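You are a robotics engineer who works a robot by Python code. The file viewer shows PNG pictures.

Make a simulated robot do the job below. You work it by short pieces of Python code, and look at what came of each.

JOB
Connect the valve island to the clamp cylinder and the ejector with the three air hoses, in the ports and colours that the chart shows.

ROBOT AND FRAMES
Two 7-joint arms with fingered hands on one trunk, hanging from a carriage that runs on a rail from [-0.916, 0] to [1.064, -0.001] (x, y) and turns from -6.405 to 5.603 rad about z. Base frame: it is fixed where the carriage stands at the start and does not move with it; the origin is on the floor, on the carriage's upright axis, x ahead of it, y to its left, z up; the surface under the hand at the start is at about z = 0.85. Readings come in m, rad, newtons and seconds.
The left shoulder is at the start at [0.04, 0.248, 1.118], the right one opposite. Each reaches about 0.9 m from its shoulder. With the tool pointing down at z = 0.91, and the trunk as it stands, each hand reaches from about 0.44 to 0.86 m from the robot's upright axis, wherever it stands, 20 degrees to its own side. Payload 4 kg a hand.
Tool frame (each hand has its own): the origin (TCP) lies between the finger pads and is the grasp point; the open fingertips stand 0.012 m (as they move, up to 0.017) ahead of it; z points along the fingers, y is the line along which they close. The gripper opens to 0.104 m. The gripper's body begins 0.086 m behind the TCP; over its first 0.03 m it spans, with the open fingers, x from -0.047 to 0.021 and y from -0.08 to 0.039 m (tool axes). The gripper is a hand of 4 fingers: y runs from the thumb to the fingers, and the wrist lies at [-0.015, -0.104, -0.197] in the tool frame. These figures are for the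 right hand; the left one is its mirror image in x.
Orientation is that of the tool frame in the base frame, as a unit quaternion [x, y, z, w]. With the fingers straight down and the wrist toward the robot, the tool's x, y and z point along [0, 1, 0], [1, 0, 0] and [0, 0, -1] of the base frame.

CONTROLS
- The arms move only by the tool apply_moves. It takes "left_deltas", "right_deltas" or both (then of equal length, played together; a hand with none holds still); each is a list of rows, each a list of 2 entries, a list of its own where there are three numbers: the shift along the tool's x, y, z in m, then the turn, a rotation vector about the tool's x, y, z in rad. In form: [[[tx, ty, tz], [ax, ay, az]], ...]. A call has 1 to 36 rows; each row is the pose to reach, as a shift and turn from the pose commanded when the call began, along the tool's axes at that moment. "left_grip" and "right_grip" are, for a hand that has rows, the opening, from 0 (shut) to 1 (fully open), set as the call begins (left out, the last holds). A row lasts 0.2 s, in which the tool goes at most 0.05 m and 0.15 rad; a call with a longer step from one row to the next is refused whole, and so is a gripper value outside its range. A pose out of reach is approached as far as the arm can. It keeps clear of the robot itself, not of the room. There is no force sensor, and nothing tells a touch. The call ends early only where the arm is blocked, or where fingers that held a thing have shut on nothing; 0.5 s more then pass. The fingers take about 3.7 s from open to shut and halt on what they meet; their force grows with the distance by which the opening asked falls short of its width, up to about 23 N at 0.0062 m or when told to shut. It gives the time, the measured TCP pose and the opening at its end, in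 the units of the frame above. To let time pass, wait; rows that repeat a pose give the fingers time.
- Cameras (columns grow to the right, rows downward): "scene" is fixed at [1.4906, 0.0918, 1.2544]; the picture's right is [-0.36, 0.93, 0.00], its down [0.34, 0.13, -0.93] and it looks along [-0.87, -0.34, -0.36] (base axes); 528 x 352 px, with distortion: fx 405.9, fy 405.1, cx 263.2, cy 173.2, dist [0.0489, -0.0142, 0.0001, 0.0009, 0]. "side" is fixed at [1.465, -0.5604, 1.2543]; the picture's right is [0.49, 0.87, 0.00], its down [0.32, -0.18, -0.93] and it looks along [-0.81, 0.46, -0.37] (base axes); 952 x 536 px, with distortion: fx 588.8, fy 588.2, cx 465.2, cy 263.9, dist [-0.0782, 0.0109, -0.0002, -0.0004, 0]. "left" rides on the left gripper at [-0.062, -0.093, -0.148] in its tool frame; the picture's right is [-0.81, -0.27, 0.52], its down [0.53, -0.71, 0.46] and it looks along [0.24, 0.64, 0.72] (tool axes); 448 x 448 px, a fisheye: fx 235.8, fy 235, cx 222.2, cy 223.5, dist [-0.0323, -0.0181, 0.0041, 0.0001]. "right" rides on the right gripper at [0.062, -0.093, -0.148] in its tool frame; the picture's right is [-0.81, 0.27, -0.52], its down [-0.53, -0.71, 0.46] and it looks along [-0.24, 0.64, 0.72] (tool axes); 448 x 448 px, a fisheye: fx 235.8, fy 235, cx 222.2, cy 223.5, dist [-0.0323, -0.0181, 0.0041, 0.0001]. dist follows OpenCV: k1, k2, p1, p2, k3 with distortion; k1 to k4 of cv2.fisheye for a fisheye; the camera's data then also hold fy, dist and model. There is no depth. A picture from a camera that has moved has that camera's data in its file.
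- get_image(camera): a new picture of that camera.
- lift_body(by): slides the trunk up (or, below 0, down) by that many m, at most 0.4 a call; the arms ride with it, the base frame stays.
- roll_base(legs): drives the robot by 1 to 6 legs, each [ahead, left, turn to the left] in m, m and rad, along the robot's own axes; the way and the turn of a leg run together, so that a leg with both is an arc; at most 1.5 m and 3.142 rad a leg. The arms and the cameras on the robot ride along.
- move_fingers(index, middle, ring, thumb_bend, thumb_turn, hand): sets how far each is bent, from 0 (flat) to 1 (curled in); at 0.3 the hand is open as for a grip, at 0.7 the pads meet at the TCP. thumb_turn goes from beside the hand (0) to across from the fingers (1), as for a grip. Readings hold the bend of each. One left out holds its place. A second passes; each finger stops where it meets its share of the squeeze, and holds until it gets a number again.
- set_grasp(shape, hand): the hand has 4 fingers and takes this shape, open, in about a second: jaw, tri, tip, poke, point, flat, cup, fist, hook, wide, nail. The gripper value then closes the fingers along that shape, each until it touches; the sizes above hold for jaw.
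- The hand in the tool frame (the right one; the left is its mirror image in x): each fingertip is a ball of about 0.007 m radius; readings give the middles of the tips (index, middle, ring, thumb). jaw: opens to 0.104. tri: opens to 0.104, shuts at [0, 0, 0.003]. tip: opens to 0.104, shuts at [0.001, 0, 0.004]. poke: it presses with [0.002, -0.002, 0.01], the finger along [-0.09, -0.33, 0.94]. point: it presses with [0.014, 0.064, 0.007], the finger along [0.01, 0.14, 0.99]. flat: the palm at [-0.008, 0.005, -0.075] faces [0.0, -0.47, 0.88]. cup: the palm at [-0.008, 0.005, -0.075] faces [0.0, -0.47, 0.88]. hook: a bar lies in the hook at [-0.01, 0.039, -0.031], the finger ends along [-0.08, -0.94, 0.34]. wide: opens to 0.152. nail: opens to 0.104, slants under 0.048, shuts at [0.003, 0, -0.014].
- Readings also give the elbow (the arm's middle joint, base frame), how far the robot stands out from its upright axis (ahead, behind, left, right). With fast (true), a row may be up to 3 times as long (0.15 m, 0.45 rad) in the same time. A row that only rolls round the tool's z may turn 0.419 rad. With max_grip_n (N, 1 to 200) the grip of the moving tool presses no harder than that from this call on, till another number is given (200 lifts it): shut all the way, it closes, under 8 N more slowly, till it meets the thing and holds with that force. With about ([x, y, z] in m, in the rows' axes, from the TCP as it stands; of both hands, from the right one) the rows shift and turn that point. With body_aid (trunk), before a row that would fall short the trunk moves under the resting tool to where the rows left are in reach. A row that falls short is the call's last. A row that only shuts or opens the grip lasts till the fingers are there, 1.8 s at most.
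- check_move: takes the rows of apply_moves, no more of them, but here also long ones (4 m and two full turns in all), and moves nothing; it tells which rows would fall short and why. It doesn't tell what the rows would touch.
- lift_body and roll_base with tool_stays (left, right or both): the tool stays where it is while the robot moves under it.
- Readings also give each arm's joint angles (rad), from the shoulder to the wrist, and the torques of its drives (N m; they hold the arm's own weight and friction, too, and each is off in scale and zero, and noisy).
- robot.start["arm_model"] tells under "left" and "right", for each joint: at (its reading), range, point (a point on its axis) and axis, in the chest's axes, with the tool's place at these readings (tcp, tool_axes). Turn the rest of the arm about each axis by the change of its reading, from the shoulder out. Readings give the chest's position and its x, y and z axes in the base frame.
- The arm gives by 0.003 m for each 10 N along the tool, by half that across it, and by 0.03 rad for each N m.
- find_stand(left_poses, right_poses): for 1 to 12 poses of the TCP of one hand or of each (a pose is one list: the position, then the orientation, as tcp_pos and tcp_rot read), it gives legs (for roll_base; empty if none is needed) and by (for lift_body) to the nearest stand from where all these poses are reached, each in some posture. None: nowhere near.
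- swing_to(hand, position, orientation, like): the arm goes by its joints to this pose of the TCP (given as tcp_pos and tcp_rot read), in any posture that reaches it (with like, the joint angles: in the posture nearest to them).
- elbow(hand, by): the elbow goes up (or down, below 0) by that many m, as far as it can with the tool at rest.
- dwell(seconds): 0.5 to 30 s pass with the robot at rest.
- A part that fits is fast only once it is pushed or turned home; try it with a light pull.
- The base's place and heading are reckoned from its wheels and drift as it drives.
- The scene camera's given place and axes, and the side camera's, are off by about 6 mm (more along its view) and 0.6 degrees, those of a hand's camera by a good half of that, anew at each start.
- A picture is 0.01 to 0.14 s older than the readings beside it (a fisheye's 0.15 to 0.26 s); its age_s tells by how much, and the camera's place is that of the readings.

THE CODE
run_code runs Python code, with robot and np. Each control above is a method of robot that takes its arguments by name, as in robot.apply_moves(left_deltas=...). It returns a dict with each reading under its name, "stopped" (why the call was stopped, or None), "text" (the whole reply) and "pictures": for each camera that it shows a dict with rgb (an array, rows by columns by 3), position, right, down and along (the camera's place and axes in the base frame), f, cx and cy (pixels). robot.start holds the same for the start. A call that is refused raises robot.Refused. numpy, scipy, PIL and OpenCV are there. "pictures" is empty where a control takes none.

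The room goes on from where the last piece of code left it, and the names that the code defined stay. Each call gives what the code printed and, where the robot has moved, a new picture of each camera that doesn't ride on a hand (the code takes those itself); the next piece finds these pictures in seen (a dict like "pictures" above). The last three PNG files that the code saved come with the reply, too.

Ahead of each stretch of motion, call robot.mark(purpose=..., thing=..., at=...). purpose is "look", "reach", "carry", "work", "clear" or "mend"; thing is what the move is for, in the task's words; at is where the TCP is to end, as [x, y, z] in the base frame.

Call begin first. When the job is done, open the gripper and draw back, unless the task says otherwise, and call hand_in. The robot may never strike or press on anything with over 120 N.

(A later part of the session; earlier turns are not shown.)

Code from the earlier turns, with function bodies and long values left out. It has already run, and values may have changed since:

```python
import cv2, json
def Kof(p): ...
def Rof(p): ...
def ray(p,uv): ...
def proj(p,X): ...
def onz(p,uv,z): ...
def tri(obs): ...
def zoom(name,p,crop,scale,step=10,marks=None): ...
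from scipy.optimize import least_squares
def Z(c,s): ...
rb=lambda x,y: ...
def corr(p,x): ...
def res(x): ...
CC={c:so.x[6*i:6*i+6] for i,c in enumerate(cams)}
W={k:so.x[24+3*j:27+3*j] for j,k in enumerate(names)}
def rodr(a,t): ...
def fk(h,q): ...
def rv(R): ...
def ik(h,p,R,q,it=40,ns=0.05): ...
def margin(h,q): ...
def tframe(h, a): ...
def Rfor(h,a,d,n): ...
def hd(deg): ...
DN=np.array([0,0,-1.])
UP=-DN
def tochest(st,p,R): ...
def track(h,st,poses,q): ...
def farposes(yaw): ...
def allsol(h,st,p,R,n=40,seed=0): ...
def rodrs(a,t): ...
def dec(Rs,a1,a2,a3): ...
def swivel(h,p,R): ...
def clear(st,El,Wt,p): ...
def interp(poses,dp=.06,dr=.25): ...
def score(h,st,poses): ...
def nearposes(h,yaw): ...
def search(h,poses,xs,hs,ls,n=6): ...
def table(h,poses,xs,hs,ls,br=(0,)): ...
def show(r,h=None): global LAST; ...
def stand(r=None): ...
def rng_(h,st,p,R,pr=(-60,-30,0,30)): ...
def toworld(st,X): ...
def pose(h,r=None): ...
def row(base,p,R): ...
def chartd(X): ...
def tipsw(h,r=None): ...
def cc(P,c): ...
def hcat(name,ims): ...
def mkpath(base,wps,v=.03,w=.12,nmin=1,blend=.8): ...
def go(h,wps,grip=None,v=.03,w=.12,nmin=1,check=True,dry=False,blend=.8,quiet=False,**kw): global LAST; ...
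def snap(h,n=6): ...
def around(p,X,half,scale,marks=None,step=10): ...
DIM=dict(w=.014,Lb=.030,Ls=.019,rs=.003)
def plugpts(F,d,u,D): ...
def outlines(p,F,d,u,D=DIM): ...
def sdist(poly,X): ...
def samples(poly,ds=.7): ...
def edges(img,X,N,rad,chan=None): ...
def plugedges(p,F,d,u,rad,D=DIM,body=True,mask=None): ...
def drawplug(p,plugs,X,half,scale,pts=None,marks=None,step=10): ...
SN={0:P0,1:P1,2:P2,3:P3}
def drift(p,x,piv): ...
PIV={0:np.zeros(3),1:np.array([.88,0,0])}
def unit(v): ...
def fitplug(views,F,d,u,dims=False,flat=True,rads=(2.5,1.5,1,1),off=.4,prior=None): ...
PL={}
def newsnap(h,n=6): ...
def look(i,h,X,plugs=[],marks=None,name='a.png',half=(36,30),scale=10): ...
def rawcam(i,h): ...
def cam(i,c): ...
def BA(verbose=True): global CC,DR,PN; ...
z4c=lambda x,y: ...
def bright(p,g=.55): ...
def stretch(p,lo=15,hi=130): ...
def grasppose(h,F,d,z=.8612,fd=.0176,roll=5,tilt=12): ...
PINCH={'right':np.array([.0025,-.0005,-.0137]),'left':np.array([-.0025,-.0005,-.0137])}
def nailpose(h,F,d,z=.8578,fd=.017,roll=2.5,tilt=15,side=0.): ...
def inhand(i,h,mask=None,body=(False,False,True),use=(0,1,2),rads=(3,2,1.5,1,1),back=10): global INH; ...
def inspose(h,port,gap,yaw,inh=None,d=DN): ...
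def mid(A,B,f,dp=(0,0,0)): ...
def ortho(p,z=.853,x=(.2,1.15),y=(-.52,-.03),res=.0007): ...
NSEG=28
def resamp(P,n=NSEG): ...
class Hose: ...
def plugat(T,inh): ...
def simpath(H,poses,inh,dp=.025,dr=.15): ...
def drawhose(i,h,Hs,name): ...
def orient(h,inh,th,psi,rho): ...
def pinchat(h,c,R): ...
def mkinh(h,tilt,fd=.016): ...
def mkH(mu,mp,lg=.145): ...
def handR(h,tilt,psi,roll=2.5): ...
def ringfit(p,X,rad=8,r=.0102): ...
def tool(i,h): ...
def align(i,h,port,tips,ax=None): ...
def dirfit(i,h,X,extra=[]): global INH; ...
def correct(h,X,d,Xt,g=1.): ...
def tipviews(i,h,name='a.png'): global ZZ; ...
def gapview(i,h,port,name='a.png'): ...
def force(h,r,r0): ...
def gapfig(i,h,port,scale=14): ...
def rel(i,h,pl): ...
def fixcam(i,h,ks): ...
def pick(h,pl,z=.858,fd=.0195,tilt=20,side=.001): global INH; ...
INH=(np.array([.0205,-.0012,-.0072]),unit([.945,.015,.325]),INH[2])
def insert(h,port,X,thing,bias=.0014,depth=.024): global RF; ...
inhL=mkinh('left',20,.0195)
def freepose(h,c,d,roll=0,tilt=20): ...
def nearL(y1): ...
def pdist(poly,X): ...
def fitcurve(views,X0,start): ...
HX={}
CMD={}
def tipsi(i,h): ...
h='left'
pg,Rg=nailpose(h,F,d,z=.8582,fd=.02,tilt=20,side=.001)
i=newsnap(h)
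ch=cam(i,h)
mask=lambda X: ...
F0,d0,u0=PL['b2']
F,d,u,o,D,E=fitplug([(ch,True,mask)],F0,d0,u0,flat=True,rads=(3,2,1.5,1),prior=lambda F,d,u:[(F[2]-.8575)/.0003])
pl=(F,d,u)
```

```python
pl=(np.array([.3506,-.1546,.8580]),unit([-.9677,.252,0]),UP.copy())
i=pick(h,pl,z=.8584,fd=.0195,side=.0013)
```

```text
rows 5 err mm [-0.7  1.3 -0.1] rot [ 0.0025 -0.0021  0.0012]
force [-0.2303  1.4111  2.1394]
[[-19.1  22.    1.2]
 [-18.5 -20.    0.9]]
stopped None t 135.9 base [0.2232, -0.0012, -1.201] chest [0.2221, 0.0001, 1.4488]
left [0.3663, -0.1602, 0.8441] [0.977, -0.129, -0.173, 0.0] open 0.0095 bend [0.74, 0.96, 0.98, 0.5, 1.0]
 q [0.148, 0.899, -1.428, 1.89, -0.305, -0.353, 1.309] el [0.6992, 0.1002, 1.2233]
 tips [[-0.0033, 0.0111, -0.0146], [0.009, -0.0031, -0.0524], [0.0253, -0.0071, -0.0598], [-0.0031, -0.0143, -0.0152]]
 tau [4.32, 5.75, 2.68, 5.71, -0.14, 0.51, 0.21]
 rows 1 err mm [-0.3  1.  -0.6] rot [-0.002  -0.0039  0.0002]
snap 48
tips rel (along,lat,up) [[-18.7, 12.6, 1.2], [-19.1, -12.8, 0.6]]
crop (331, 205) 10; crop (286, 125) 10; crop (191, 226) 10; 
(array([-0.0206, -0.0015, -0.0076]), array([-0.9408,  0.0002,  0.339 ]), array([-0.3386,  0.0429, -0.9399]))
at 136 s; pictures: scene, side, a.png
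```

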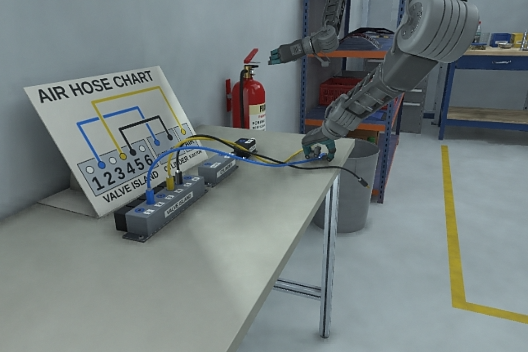

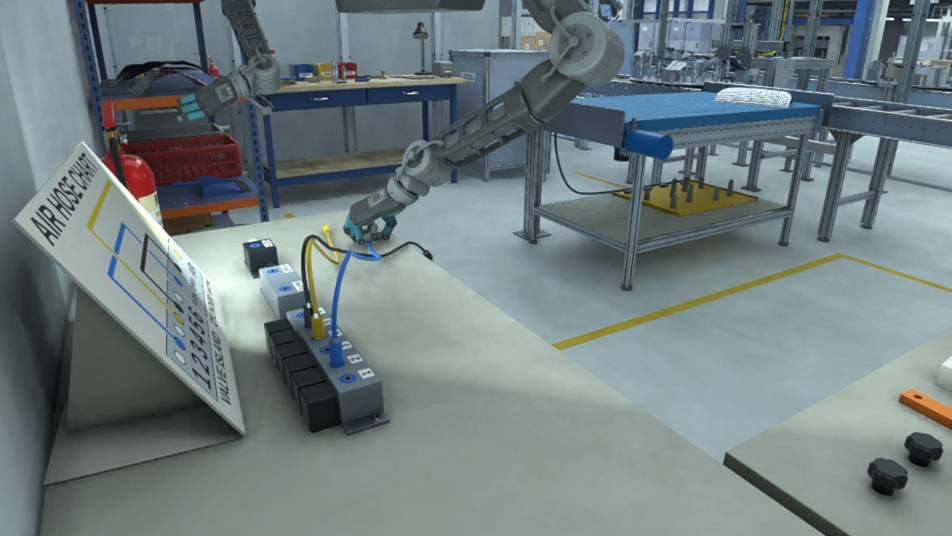

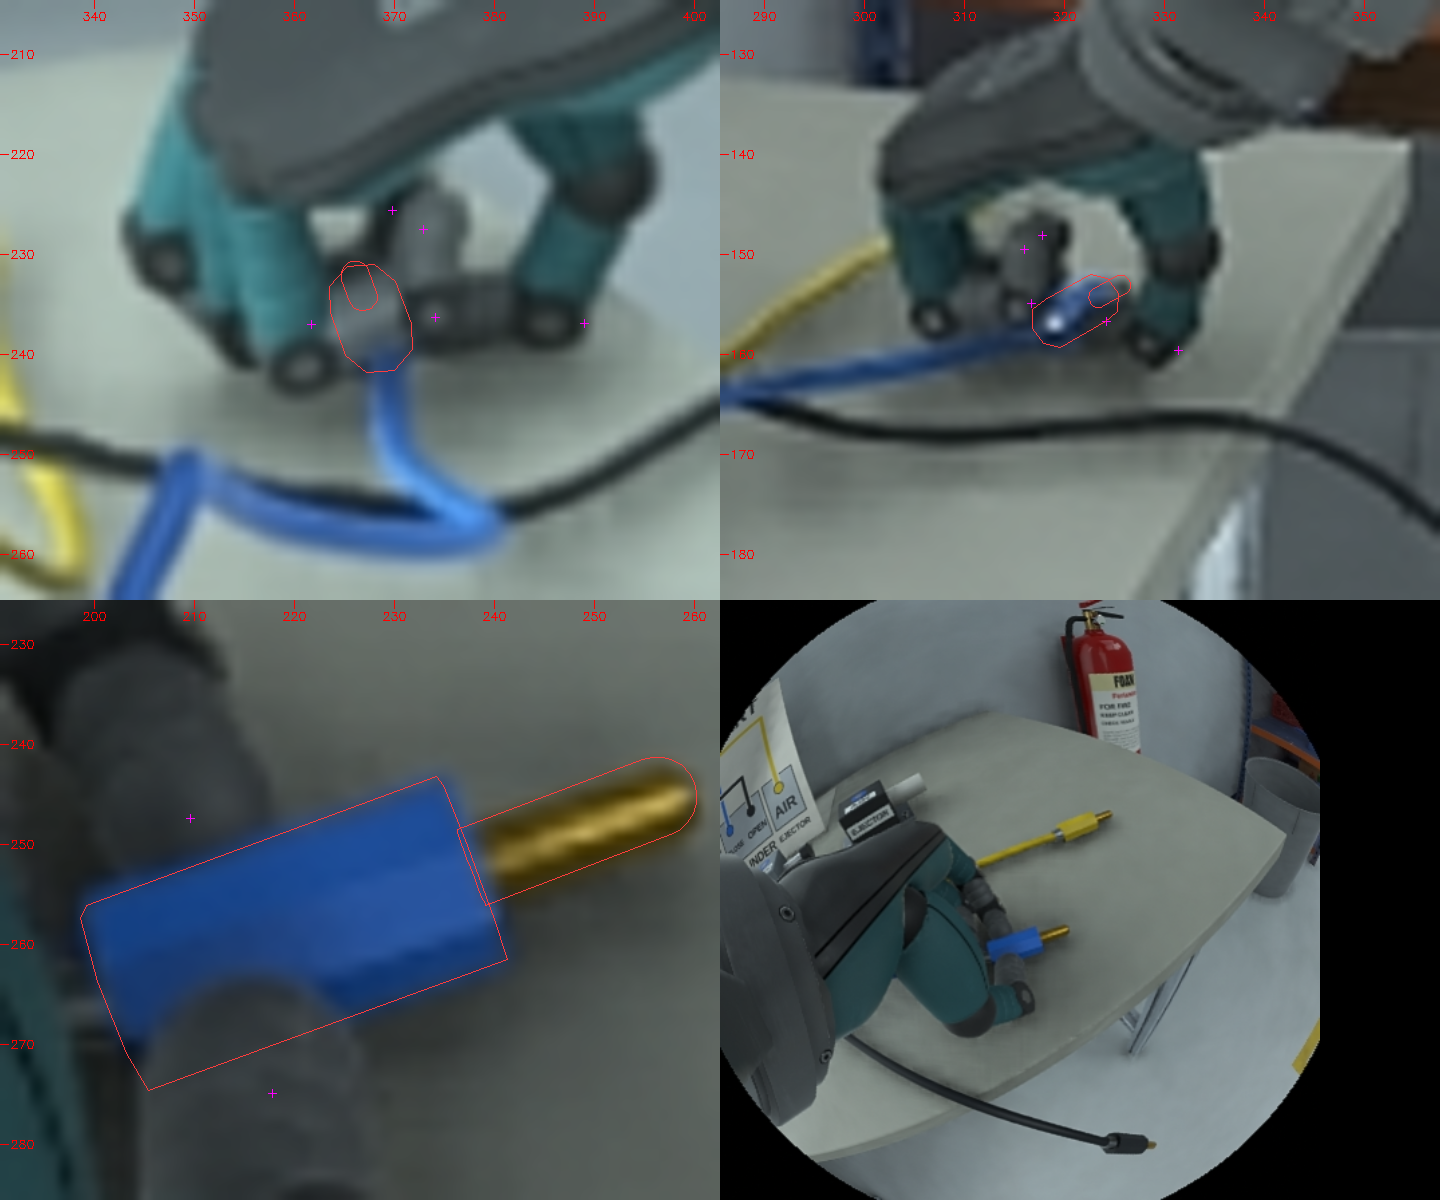

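```python
print(HX['b'][[0,-1]],len(HX['b']),NSEG)
P=HX['b']
if P[0][0]>P[-1][0]: P=P[::-1]
A=CMD[h];B=inspose(h,W['close'],.022,10)
def pin(T): return T[0]+T[1]@PINCH[h]
def wp(f,c,A,B): return pinchat(h,c,mid(A,B,f)[1])
print(pin(A),pin(B))
path=[(A[0]+UP*.01,A[1]),wp(.08,[.385,-.175,.92],A,B),wp(.35,[.44,-.245,1.0],A,B),wp(.7,[.535,-.345,1.03],A,B),wp(.95,[.615,-.39,1.01],A,B),B]
H=Hose(P,.145);H.end=(W['p2']+UP*.032,DN);print(H.L)
prev=A;Hs=[]
for T in path:
    m=simpath(H,[prev,T],INH);prev=T;Hs.append(H.X.copy());print(np.abs(m).max(0).round(4),'top',H.X[H.X[:,2].argmax()].round(3))
print(H.X[::3].round(3))
drawhose(48,h,Hs[2:],'a.png')
go(h,path,dry=True,v=.025,w=.1)
```

```text
[[ 0.8772 -0.3919  0.9288]
 [ 0.3828 -0.1585  0.8625]] 21 28
[ 0.3691 -0.1608  0.8584] [ 0.6377 -0.3925  0.956 ]
0.631641947468232
[0.013  0.0131] top [ 0.822 -0.345  0.994]
[0.0239 0.025 ] top [ 0.84  -0.33   0.996]
[0.0301 0.0346] top [ 0.515 -0.242  1.024]
[0.0292 0.0346] top [ 0.725 -0.263  1.161]
[0.0117 0.021 ] top [ 0.733 -0.276  1.175]
[0.0069 0.0252] top [ 0.731 -0.242  1.125]
[[ 0.637 -0.392  0.969]
 [ 0.637 -0.374  1.033]
 [ 0.646 -0.33   1.083]
 [ 0.677 -0.279  1.114]
 [ 0.731 -0.242  1.125]
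 [ 0.797 -0.236  1.117]
 [ 0.852 -0.265  1.092]
 [ 0.881 -0.314  1.056]
 [ 0.887 -0.361  1.009]
 [ 0.882 -0.39   0.948]]
22 every row is in reach
left fingertips at the last pose, as now bent (base frame): [[0.641, -0.403, 0.955], [0.605, -0.395, 0.98], [0.603, -0.392, 0.997], [0.635, -0.379, 0.956]]
at 136 s; pictures: scene, side
```

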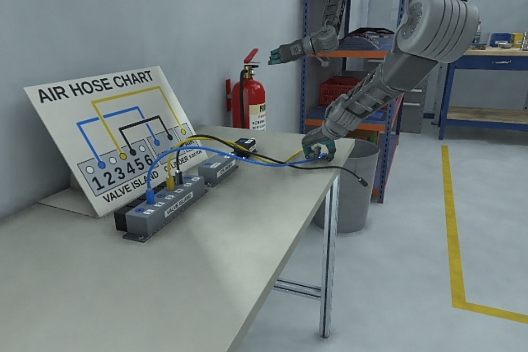

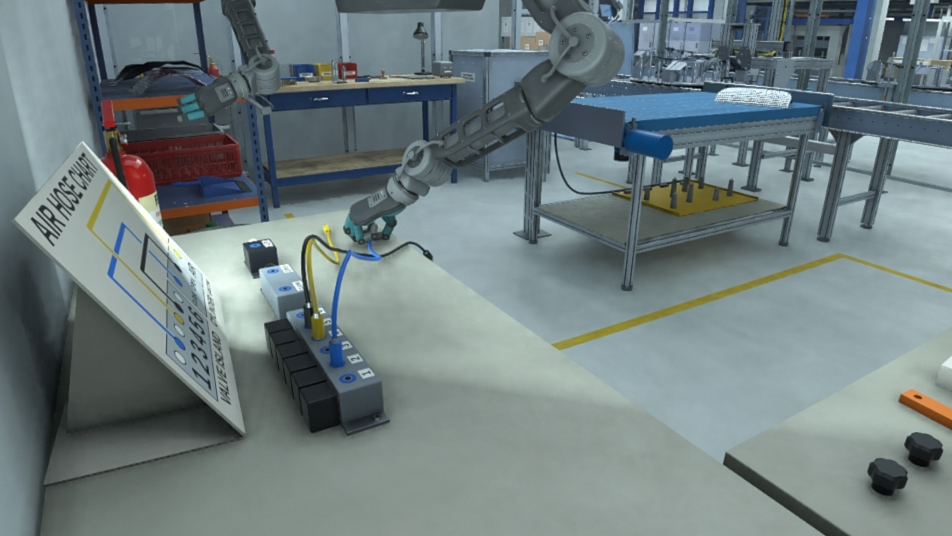

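```python
import time
cs=[[.385,-.175,.92],[.44,-.245,1.0],[.535,-.345,1.03],[.615,-.39,1.01]]
for fs in ([0,.1,.5,.9],[0,.0,.4,.85],[0,.2,.6,.92]):
    path=[(A[0]+UP*.01,A[1])]+[wp(f,c,A,B) for f,c in zip(fs,cs)]+[B]
    H=Hose(P,.145);H.end=(W['p2']+UP*.032,DN);prev=A;out=[]
    for T in path:
        m=simpath(H,[prev,T],INH,dp=.04);prev=T;out.append(m[-1].round(4).tolist())
    print(fs,out)
```

```text
[0, 0.1, 0.5, 0.9] [[-0.013, 0.0131], [-0.022, 0.0231], [-0.0316, 0.0358], [-0.0137, 0.0307], [-0.0059, 0.0198], [-0.0005, 0.0252]]
[0, 0.0, 0.4, 0.85] [[-0.013, 0.0131], [-0.022, 0.0231], [-0.0303, 0.0342], [-0.0206, 0.0381], [-0.0048, 0.0191], [-0.0005, 0.0252]]
[0, 0.2, 0.6, 0.92] [[-0.013, 0.0131], [-0.022, 0.0231], [-0.0317, 0.0363], [-0.0115, 0.025], [-0.0063, 0.0201], [-0.0006, 0.0252]]
at 136 s; pictures: none, as the robot has not moved
```

```python
B=inspose(h,W['close'],.024,10)
robot.mark(purpose='carry',thing='blue hose, cylinder end to CLOSE',at=B[0].tolist())
r=go(h,[(A[0]+UP*.01,A[1])],grip=0.,max_grip_n=18,v=.005,check=False,quiet=True);print(r[h+'_opening'])
if r[h+'_opening']>.006:
    path=[wp(f,c,A,B) for f,c in zip([.02,.22,.62,.94],cs)]+[B]
    go(h,path,v=.025,w=.1)
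i=newsnap(h);p,R=tool(i,h);look(i,h,p+R@INH[0],[(p+R@INH[0],R@INH[1],R@INH[2])],np.vstack([tipsi(i,h),W['close']]))
```

```text
rows 4 err mm [-0.5  1.   0.1] rot [-0.002  -0.0039  0.0002]
0.0081
stopped None t 142.4 base [0.2232, -0.0012, -1.201] chest [0.2223, -0.0004, 1.4474]
left [0.6515, -0.3908, 0.9546] [0.815, 0.071, 0.573, -0.049] open 0.0076 bend [0.74, 1.0, 1.0, 0.5, 1.0]
 q [0.764, 0.471, -1.676, 1.412, -0.326, -1.695, 0.796] el [0.6564, -0.0984, 1.2254]
 tips [[-0.0032, 0.0103, -0.0133], [0.0094, -0.0018, -0.0593], [0.0258, -0.0037, -0.0656], [-0.0022, -0.0126, -0.0145]]
 tau [15.39, 2.46, 5.33, 3.35, -0.78, -0.5, -0.03]
 rows 23 err mm [ 0.1 -0.2 -1.1] rot [-0.0016 -0.0007 -0.0017]
snap 49
crop (245, 232) 10; crop (170, 118) 10; crop (201, 222) 10;
at 142 s; pictures: scene, side, a.png
```

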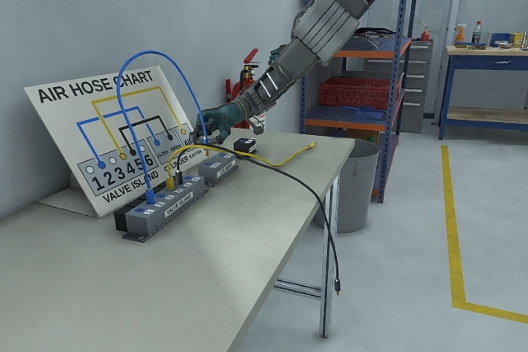

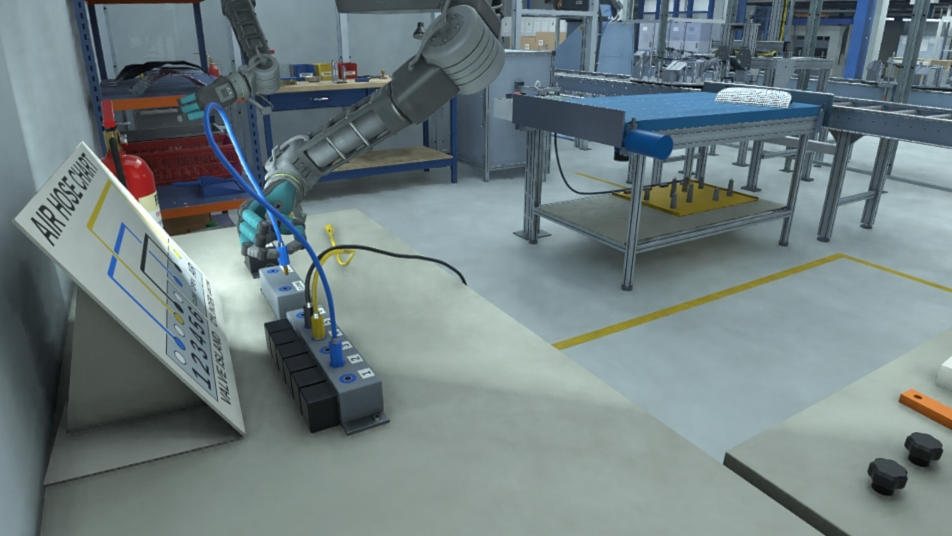

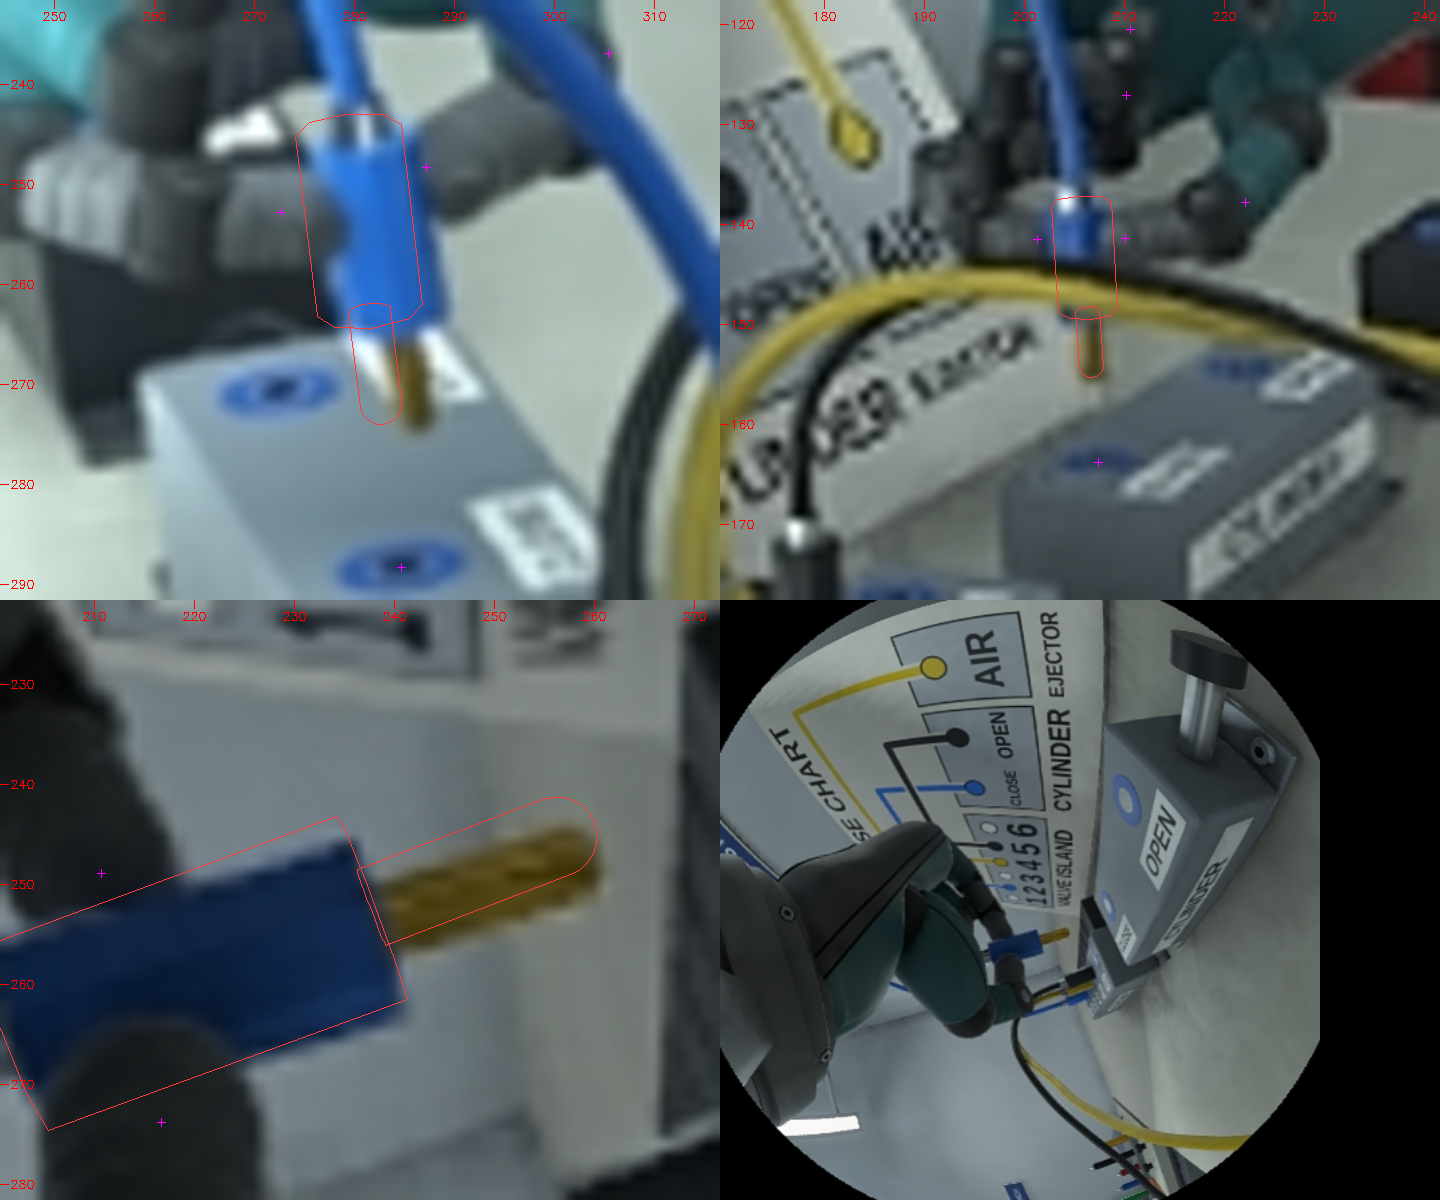

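```python
fixcam(i,h,['close','open']);tipviews(i,h)
hcat('b.png',[around(cam(i,h),W['close'],(25,25),12,marks=[W['close']]),around(cam(i,h),W['open'],(25,25),12,marks=[W['open']])])
```

```text
close [ 1.4 -4.8] 0.1; open [ 2.1 -9.4] 0.16; cam fix [-0.0005  0.0038  0.0025 -0.0007 -0.0001  0.0001] [ 0.4 -0.7 -0.4  1.1]
side pred [241. 374.]
scene pred [691. 349.]
left pred [1202.  368.]
crop (264, 202) 12
crop (277, 124) 12
at 142 s; pictures: a.png, b.png
```

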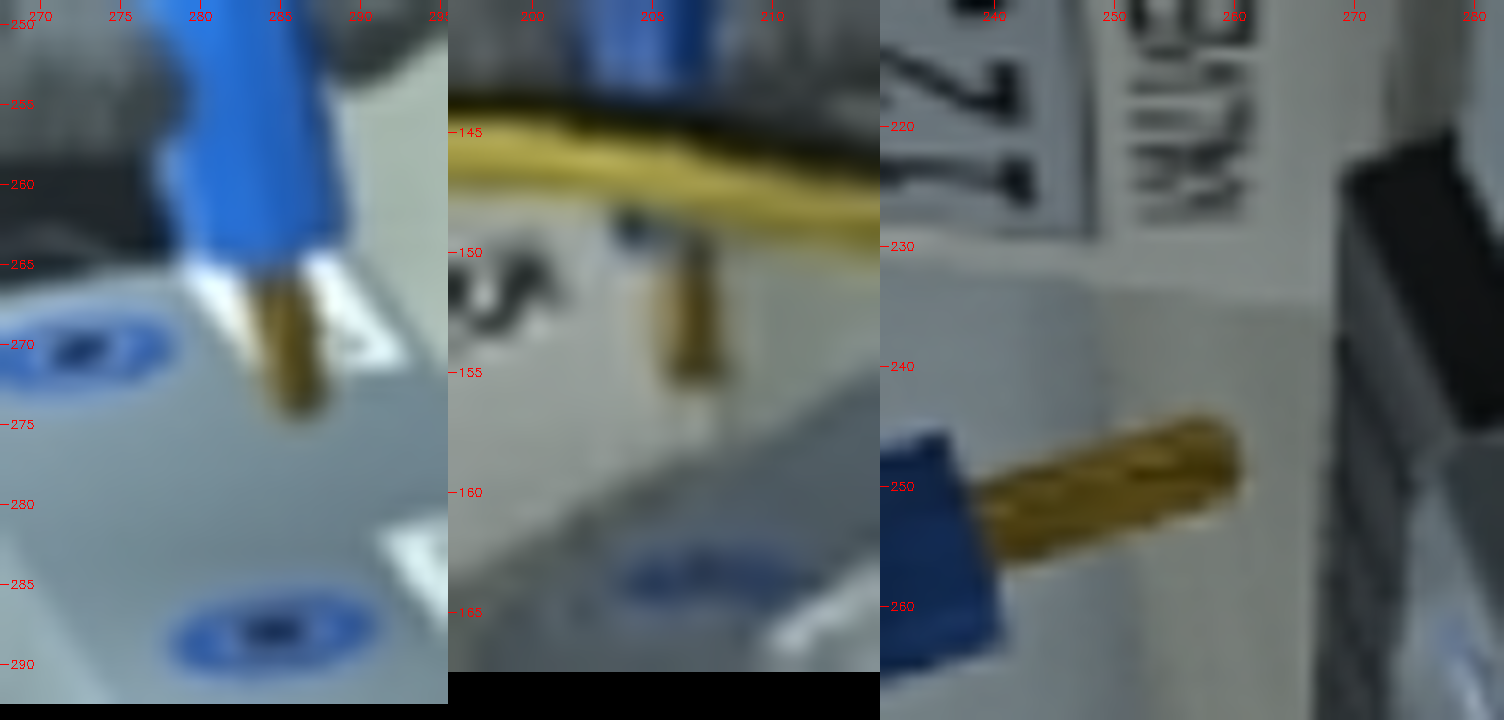

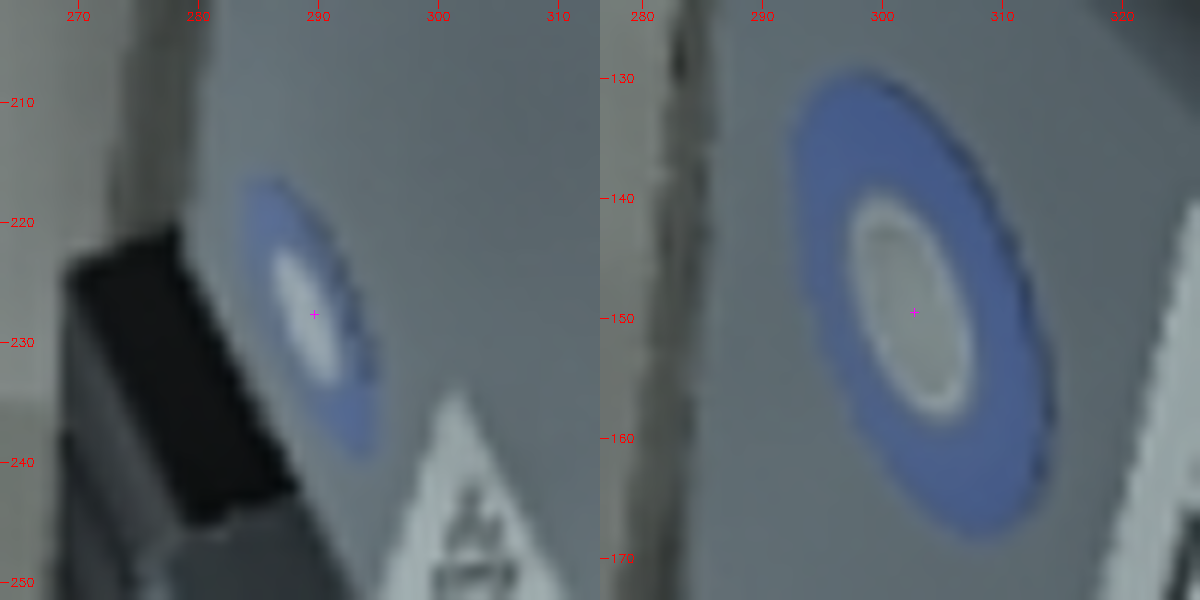

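```python
Xp=align(i,h,'close',{'side':ZZ['side'](273,632),'scene':ZZ['scene'](708,577),h:Z((264,202),12)(306,316)})
X=align(i,h,'close',{'side':ZZ['side'](297,389),'scene':ZZ['scene'](692,366),h:ZZ[h](1197,460)})
INH0=INH
p,R=tool(i,h);print('pred tip-port',((p+R@(INH[0]+INH[1]*.0147)-W['close'])*1e3).round(1))
print(CC)
pl=dirfit(i,h,X);look(i,h,pl[0],[pl],np.vstack([tipsi(i,h),W['close']]))
```

```text
tip-port mm [ 0.1 -0.1  0.5] [('side', [-0.01, -0.08]), ('scene', [-0.08, 0.04]), ('left', [0.03, 0.01])]
tip-port mm [ 7.6  2.7 27.7] [('side', [-0.42, -0.48]), ('scene', [-0.5, -0.19]), ('left', [0.41, 0.18])]
pred tip-port [ 0.2 -0.2 26.4]
{'scene': array([ 0.0015,  0.0022, -0.0081, -0.0066,  0.0023,  0.0088]), 'side': array([ 0.0027,  0.0009,  0.0085, -0.0007,  0.004 , -0.0018]), 'left': array([ 0.0023, -0.0013, -0.0019, -0.0028,  0.002 ,  0.0012]), 'right': array([ 0.0032,  0.0003, -0.0024,  0.0057, -0.009 ,  0.0017])}
d [ 0.0029  0.0492 -0.9988] inh (array([-0.0168, -0.0023, -0.0009]), array([-0.936 , -0.0481,  0.3486])) [[-0.2385  0.022 ]]
crop (248, 233) 10; crop (169, 119) 10; crop (202, 224) 10;
at 142 s; pictures: a.png
```

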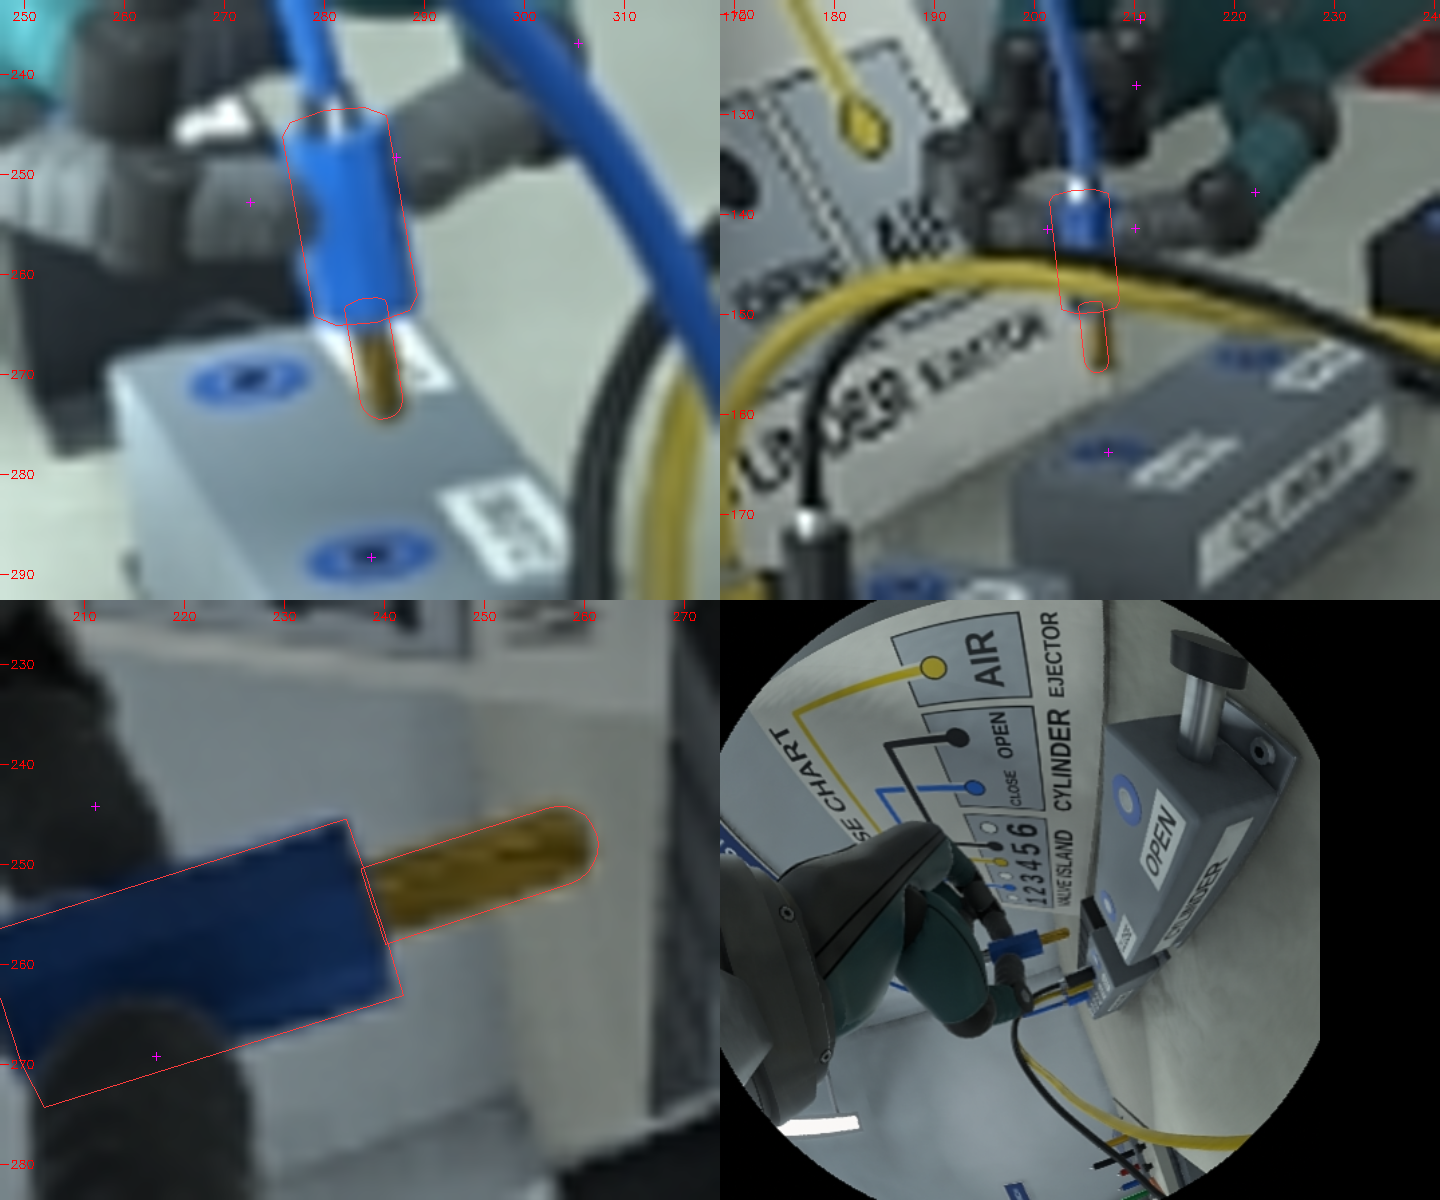

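```python
print(DR,PIV)
print(Rof(cam(i,h))@PN[i,h][:3])
```

```text
{2: array([0., 0., 0.]), 0: array([ 0.0053,  0.0016, -0.0054]), 1: array([-0.0003,  0.    ,  0.0104])} {0: array([0., 0., 0.]), 1: array([0.88, 0.  , 0.  ]), 2: array([0.225, 0.   , 0.   ])}
[0.0039 0.0017 0.0017]
at 142 s; pictures: none, as the robot has not moved
```

```python
import copy
W_old=copy.deepcopy(W);CC_old=copy.deepcopy(CC);TL=np.zeros(3)
def reframe(t):
    global TL
    t=np.array(t,float);TL=TL+t
    for k in W: W[k]=W[k]+t
    for c in ('side','scene'): CC[c]=CC[c].copy();CC[c][:3]+=Rof(SN[max(SN)][c]).T@t
    print('TL',TL)
reframe([-.0044,-.0021,-.0015])
fixcam(i,h,['close','open'])
X=align(i,h,'close',{'side':ZZ['side'](297,389),'scene':ZZ['scene'](692,366),h:ZZ[h](1197,460)})
INH=INH0
pl=dirfit(i,h,X);look(i,h,pl[0],[pl],np.vstack([tipsi(i,h),W['close']]))
```

```text
TL [-0.0044 -0.0021 -0.0015]
close [0.2 0.8] 0.1; open [0.8 0.6] 0.19; cam fix [-0.0001 -0.0004  0.0005  0.0002  0.0001 -0.0002] [ 0.3 -0.3 -0.3  0.2]
tip-port mm [ 7.3  2.7 27.5] [('side', [-0.43, -0.43]), ('scene', [-0.43, -0.16]), ('left', [0.38, 0.19])]
d [ 0.048   0.0301 -0.9984] inh (array([-0.0203, -0.0015, -0.0055]), array([-0.9217, -0.0216,  0.3873])) [[-0.2809 -0.0062]]
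crop (248, 232) 10; crop (169, 118) 10; crop (202, 224) 10;
at 142 s; pictures: a.png
```

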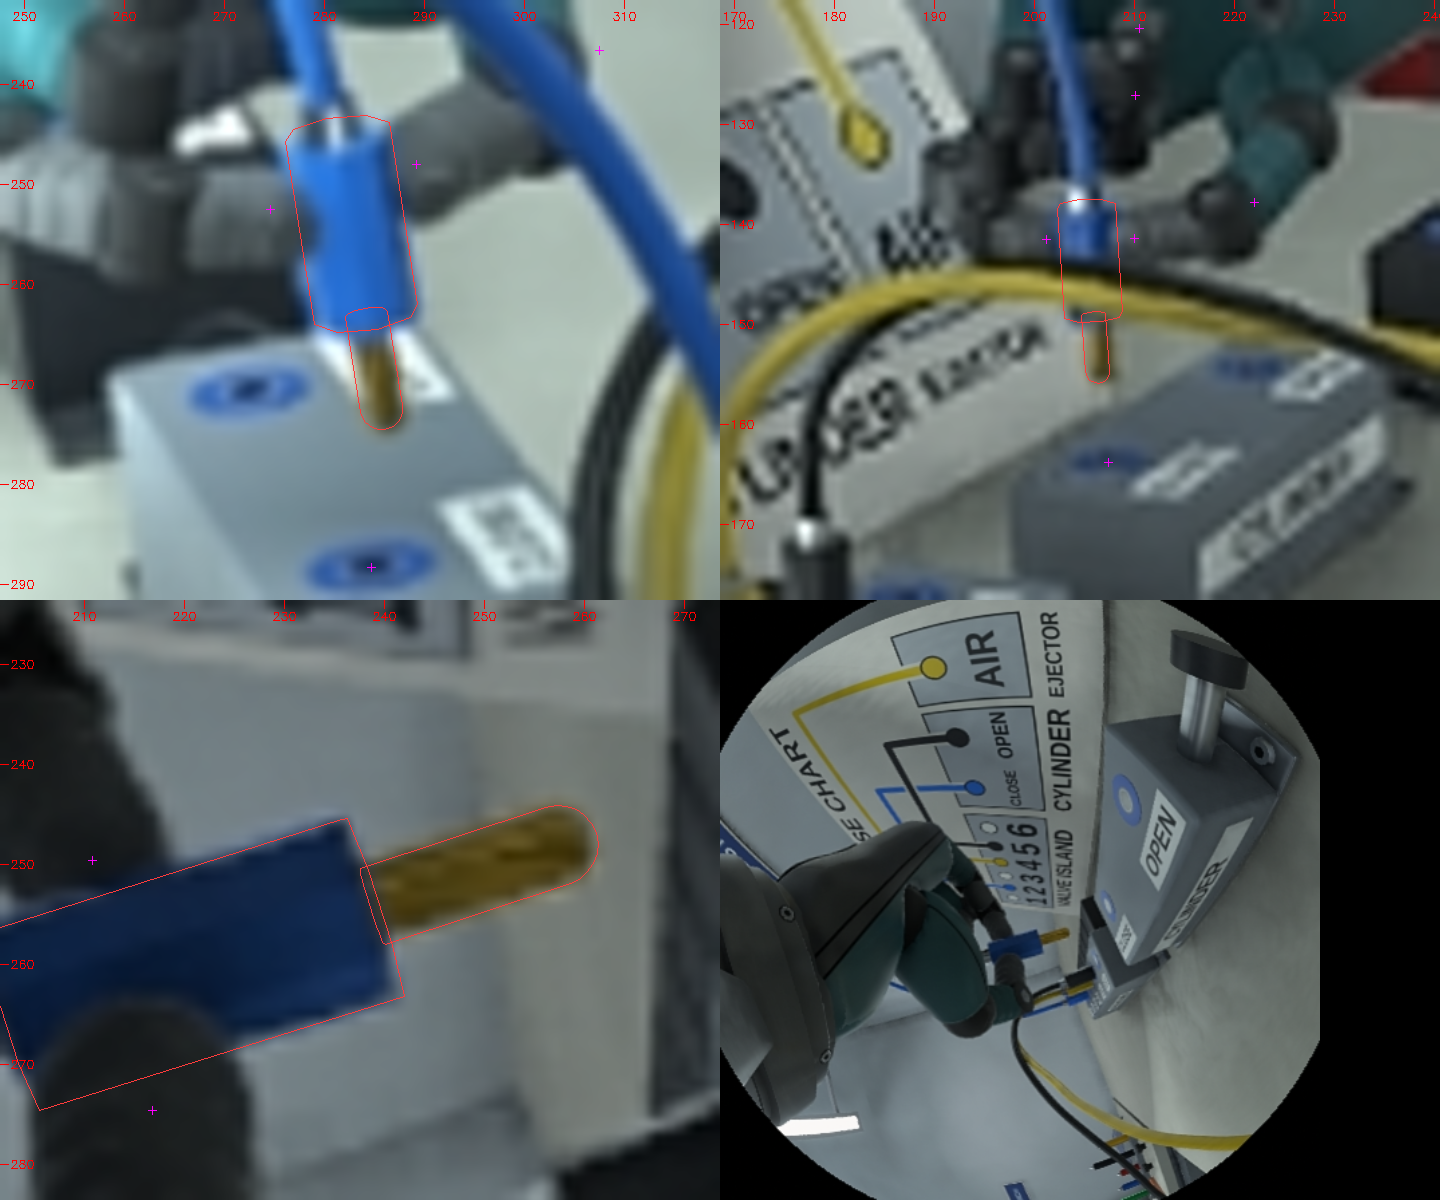

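```python
go(h,[correct(h,X,unit([.032,.04,-1]),W['close']+UP*.006)],v=.008,quiet=True)
i=newsnap(h);fixcam(i,h,['open']);tipviews(i,h)
hcat('b.png',[around(cam(i,h),W['close']+UP*.008,(40,35),12,marks=[W['close']]),SN[i][h]['rgb']])
```

```text
rows 5 err mm [ 1.5 -0.6  0.1] rot [ 0.0053  0.0006 -0.0008]
snap 50
open [-1.8  0.9] 0.12; cam fix [ 0.0008 -0.0004 -0.0002  0.0001  0.0002  0.    ] [ 0.1 -0.1]
side pred [236. 365.]
scene pred [677. 358.]
left pred [1198.  376.]
crop (214, 213) 12
at 144 s; pictures: scene, side, a.png, b.png
```

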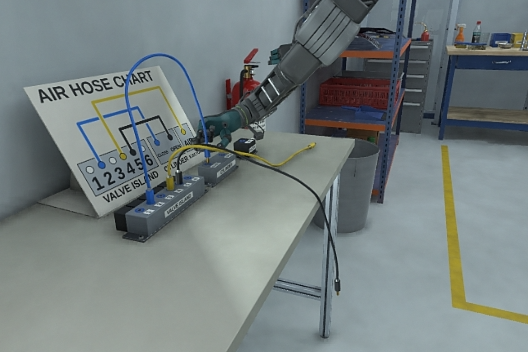

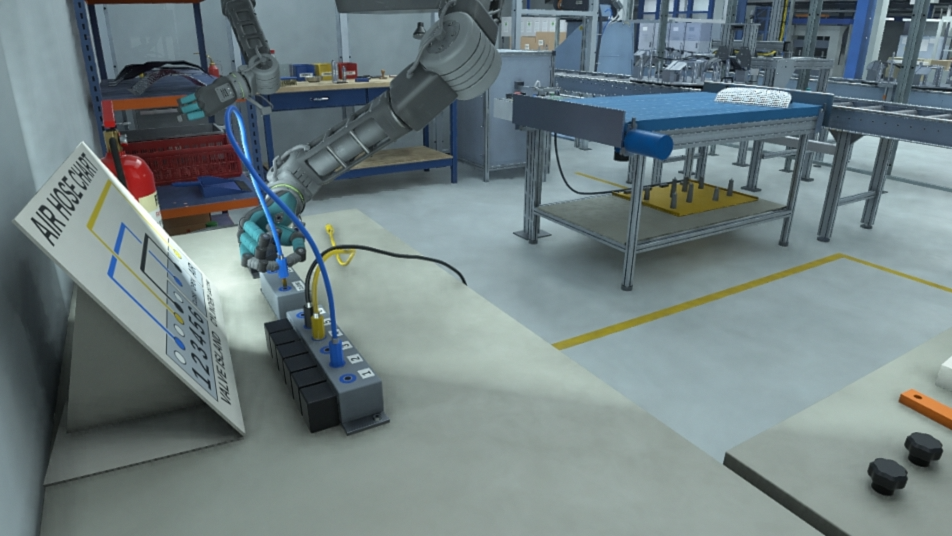

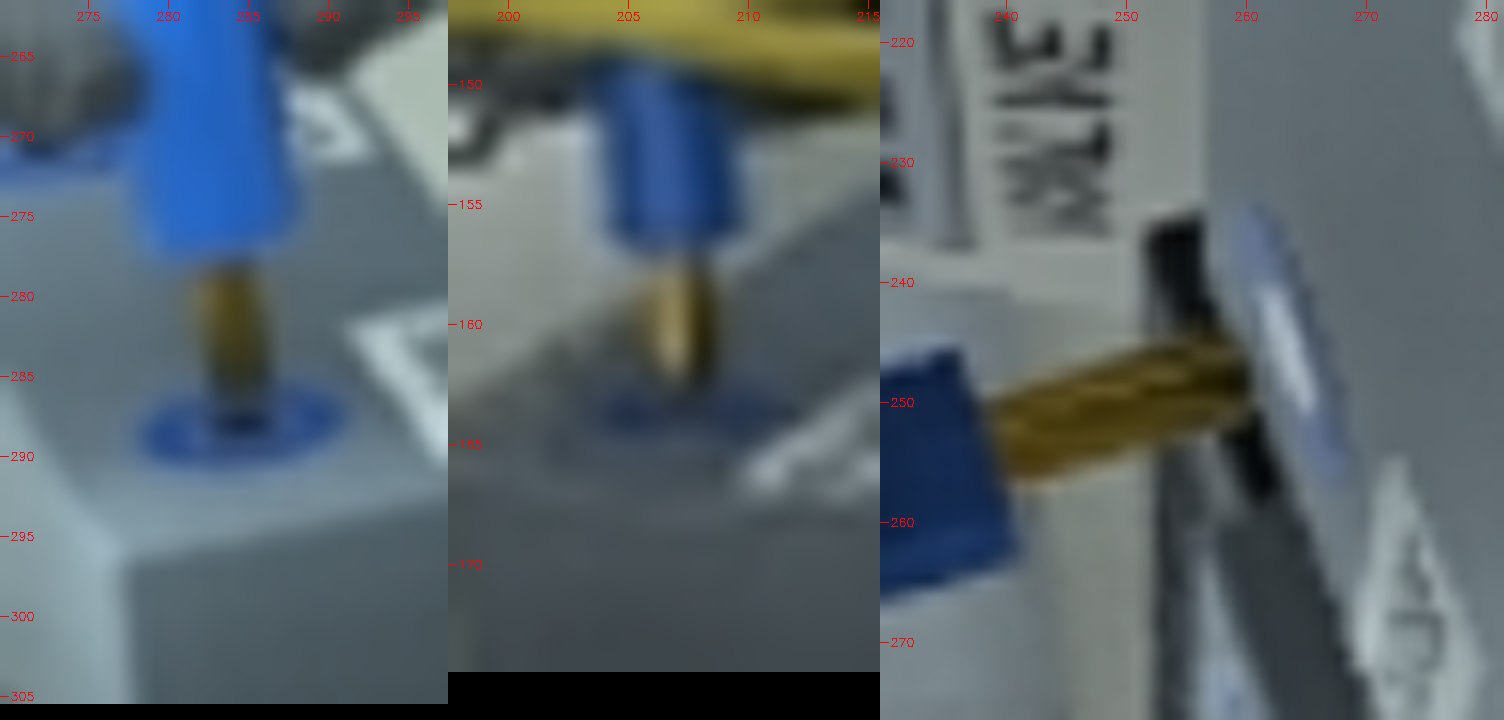

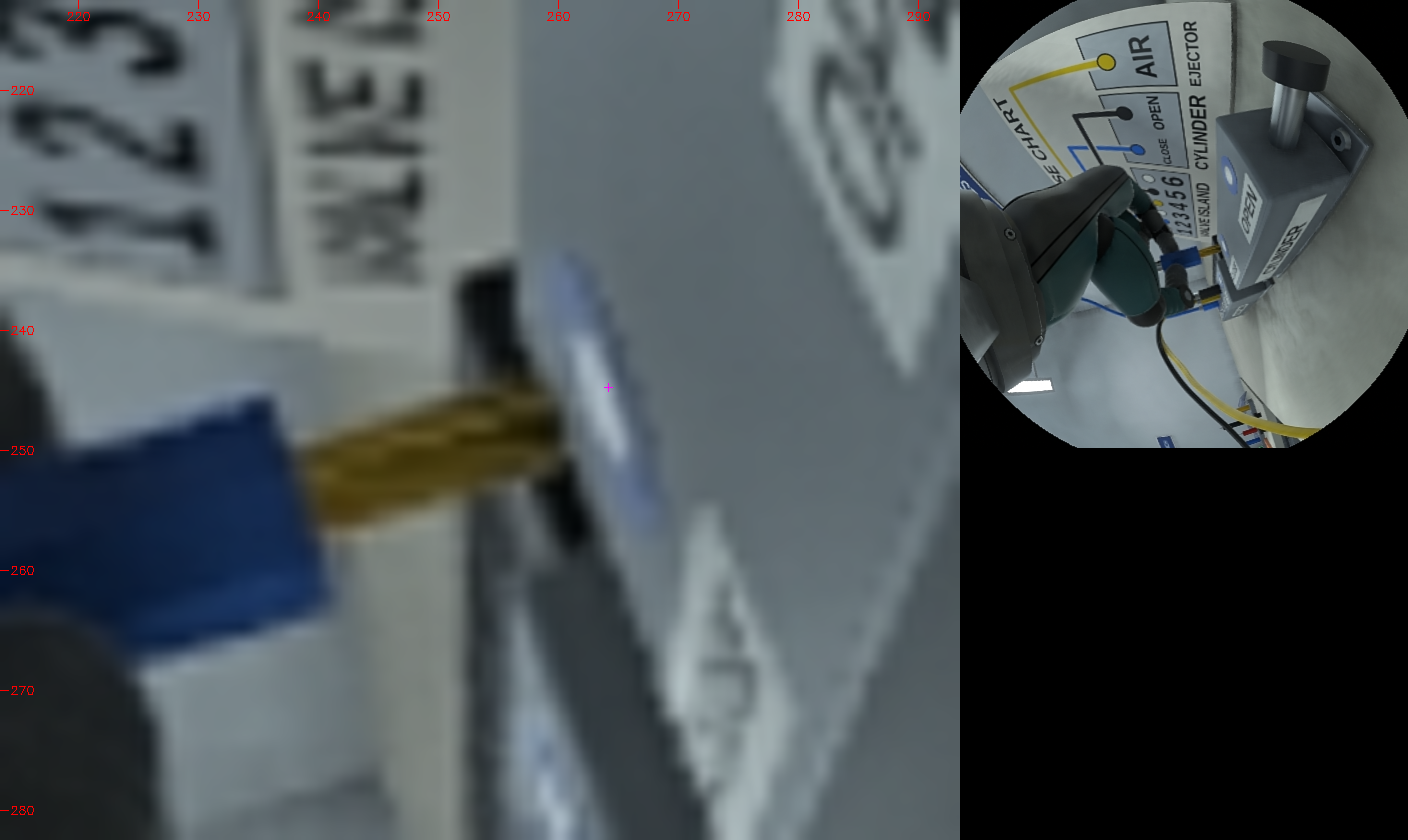

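```python
def fixcam2(i,h,ob):
    PN.pop((i,h),None);c=cam(i,h)
    f=lambda x:np.concatenate([x/([.001]*3+[.0015]*3)]+[(proj(corr(c,x),W[k]+UP*.0004)[0]-uv)/.25 for k,uv in ob.items()])
    x=least_squares(f,np.zeros(6),x_scale=.001).x;PN[i,h]=x;print('cam fix',x,f(x)[6:].round(1))
fixcam2(i,h,{'close':ZZ[h](1286,350)})
X=align(i,h,'close',{'side':ZZ['side'](241,375),'scene':ZZ['scene'](686,362),h:ZZ[h](1206,380)})
print('cam',cam(i,h)['position'])
if np.abs(X-W['close'])[:2].max()<.0015:
    ok=insert(h,'close',X,'blue hose into CLOSE');print(ok)
    i=newsnap(h);SN[i]['contact']=True;gapview(i,h,'close')
    hcat('b.png',[around(cam(i,'side'),W['close']+UP*.012,(22,25),14,marks=[W['close']]),around(cam(i,'scene'),W['close']+UP*.012,(15,17),20,marks=[W['close']])])
```

```text
cam fix [ 0.001  -0.0009 -0.0001  0.0003  0.0004 -0.0001] [ 0.2 -0.2]
tip-port mm [0.3 0.2 5.8] [('side', [-0.17, -0.26]), ('scene', [-0.21, 0.11]), ('left', [0.14, 0.07])]
cam [ 0.4694 -0.3287  0.9251]
 rows 5 err mm [-0.6 -0.5  2.1] rot [0.0042 0.0005 0.0008]
force [-0.633  -0.2473  4.01  ]
 rows 8 err mm [ 2.9 -0.6  7.4] rot [-0.0085 -0.0006  0.0019]
force [ 0.1487  3.3939 21.7579]
True
snap 51
crop (179, 215) 9
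tips over port mm [[1.9, -11.5, 17.2], [-1.1, 11.2, 22.7]]
crop (261, 255) 14
crop (192, 142) 20
at 148 s; pictures: scene, side, a.png, b.png
```

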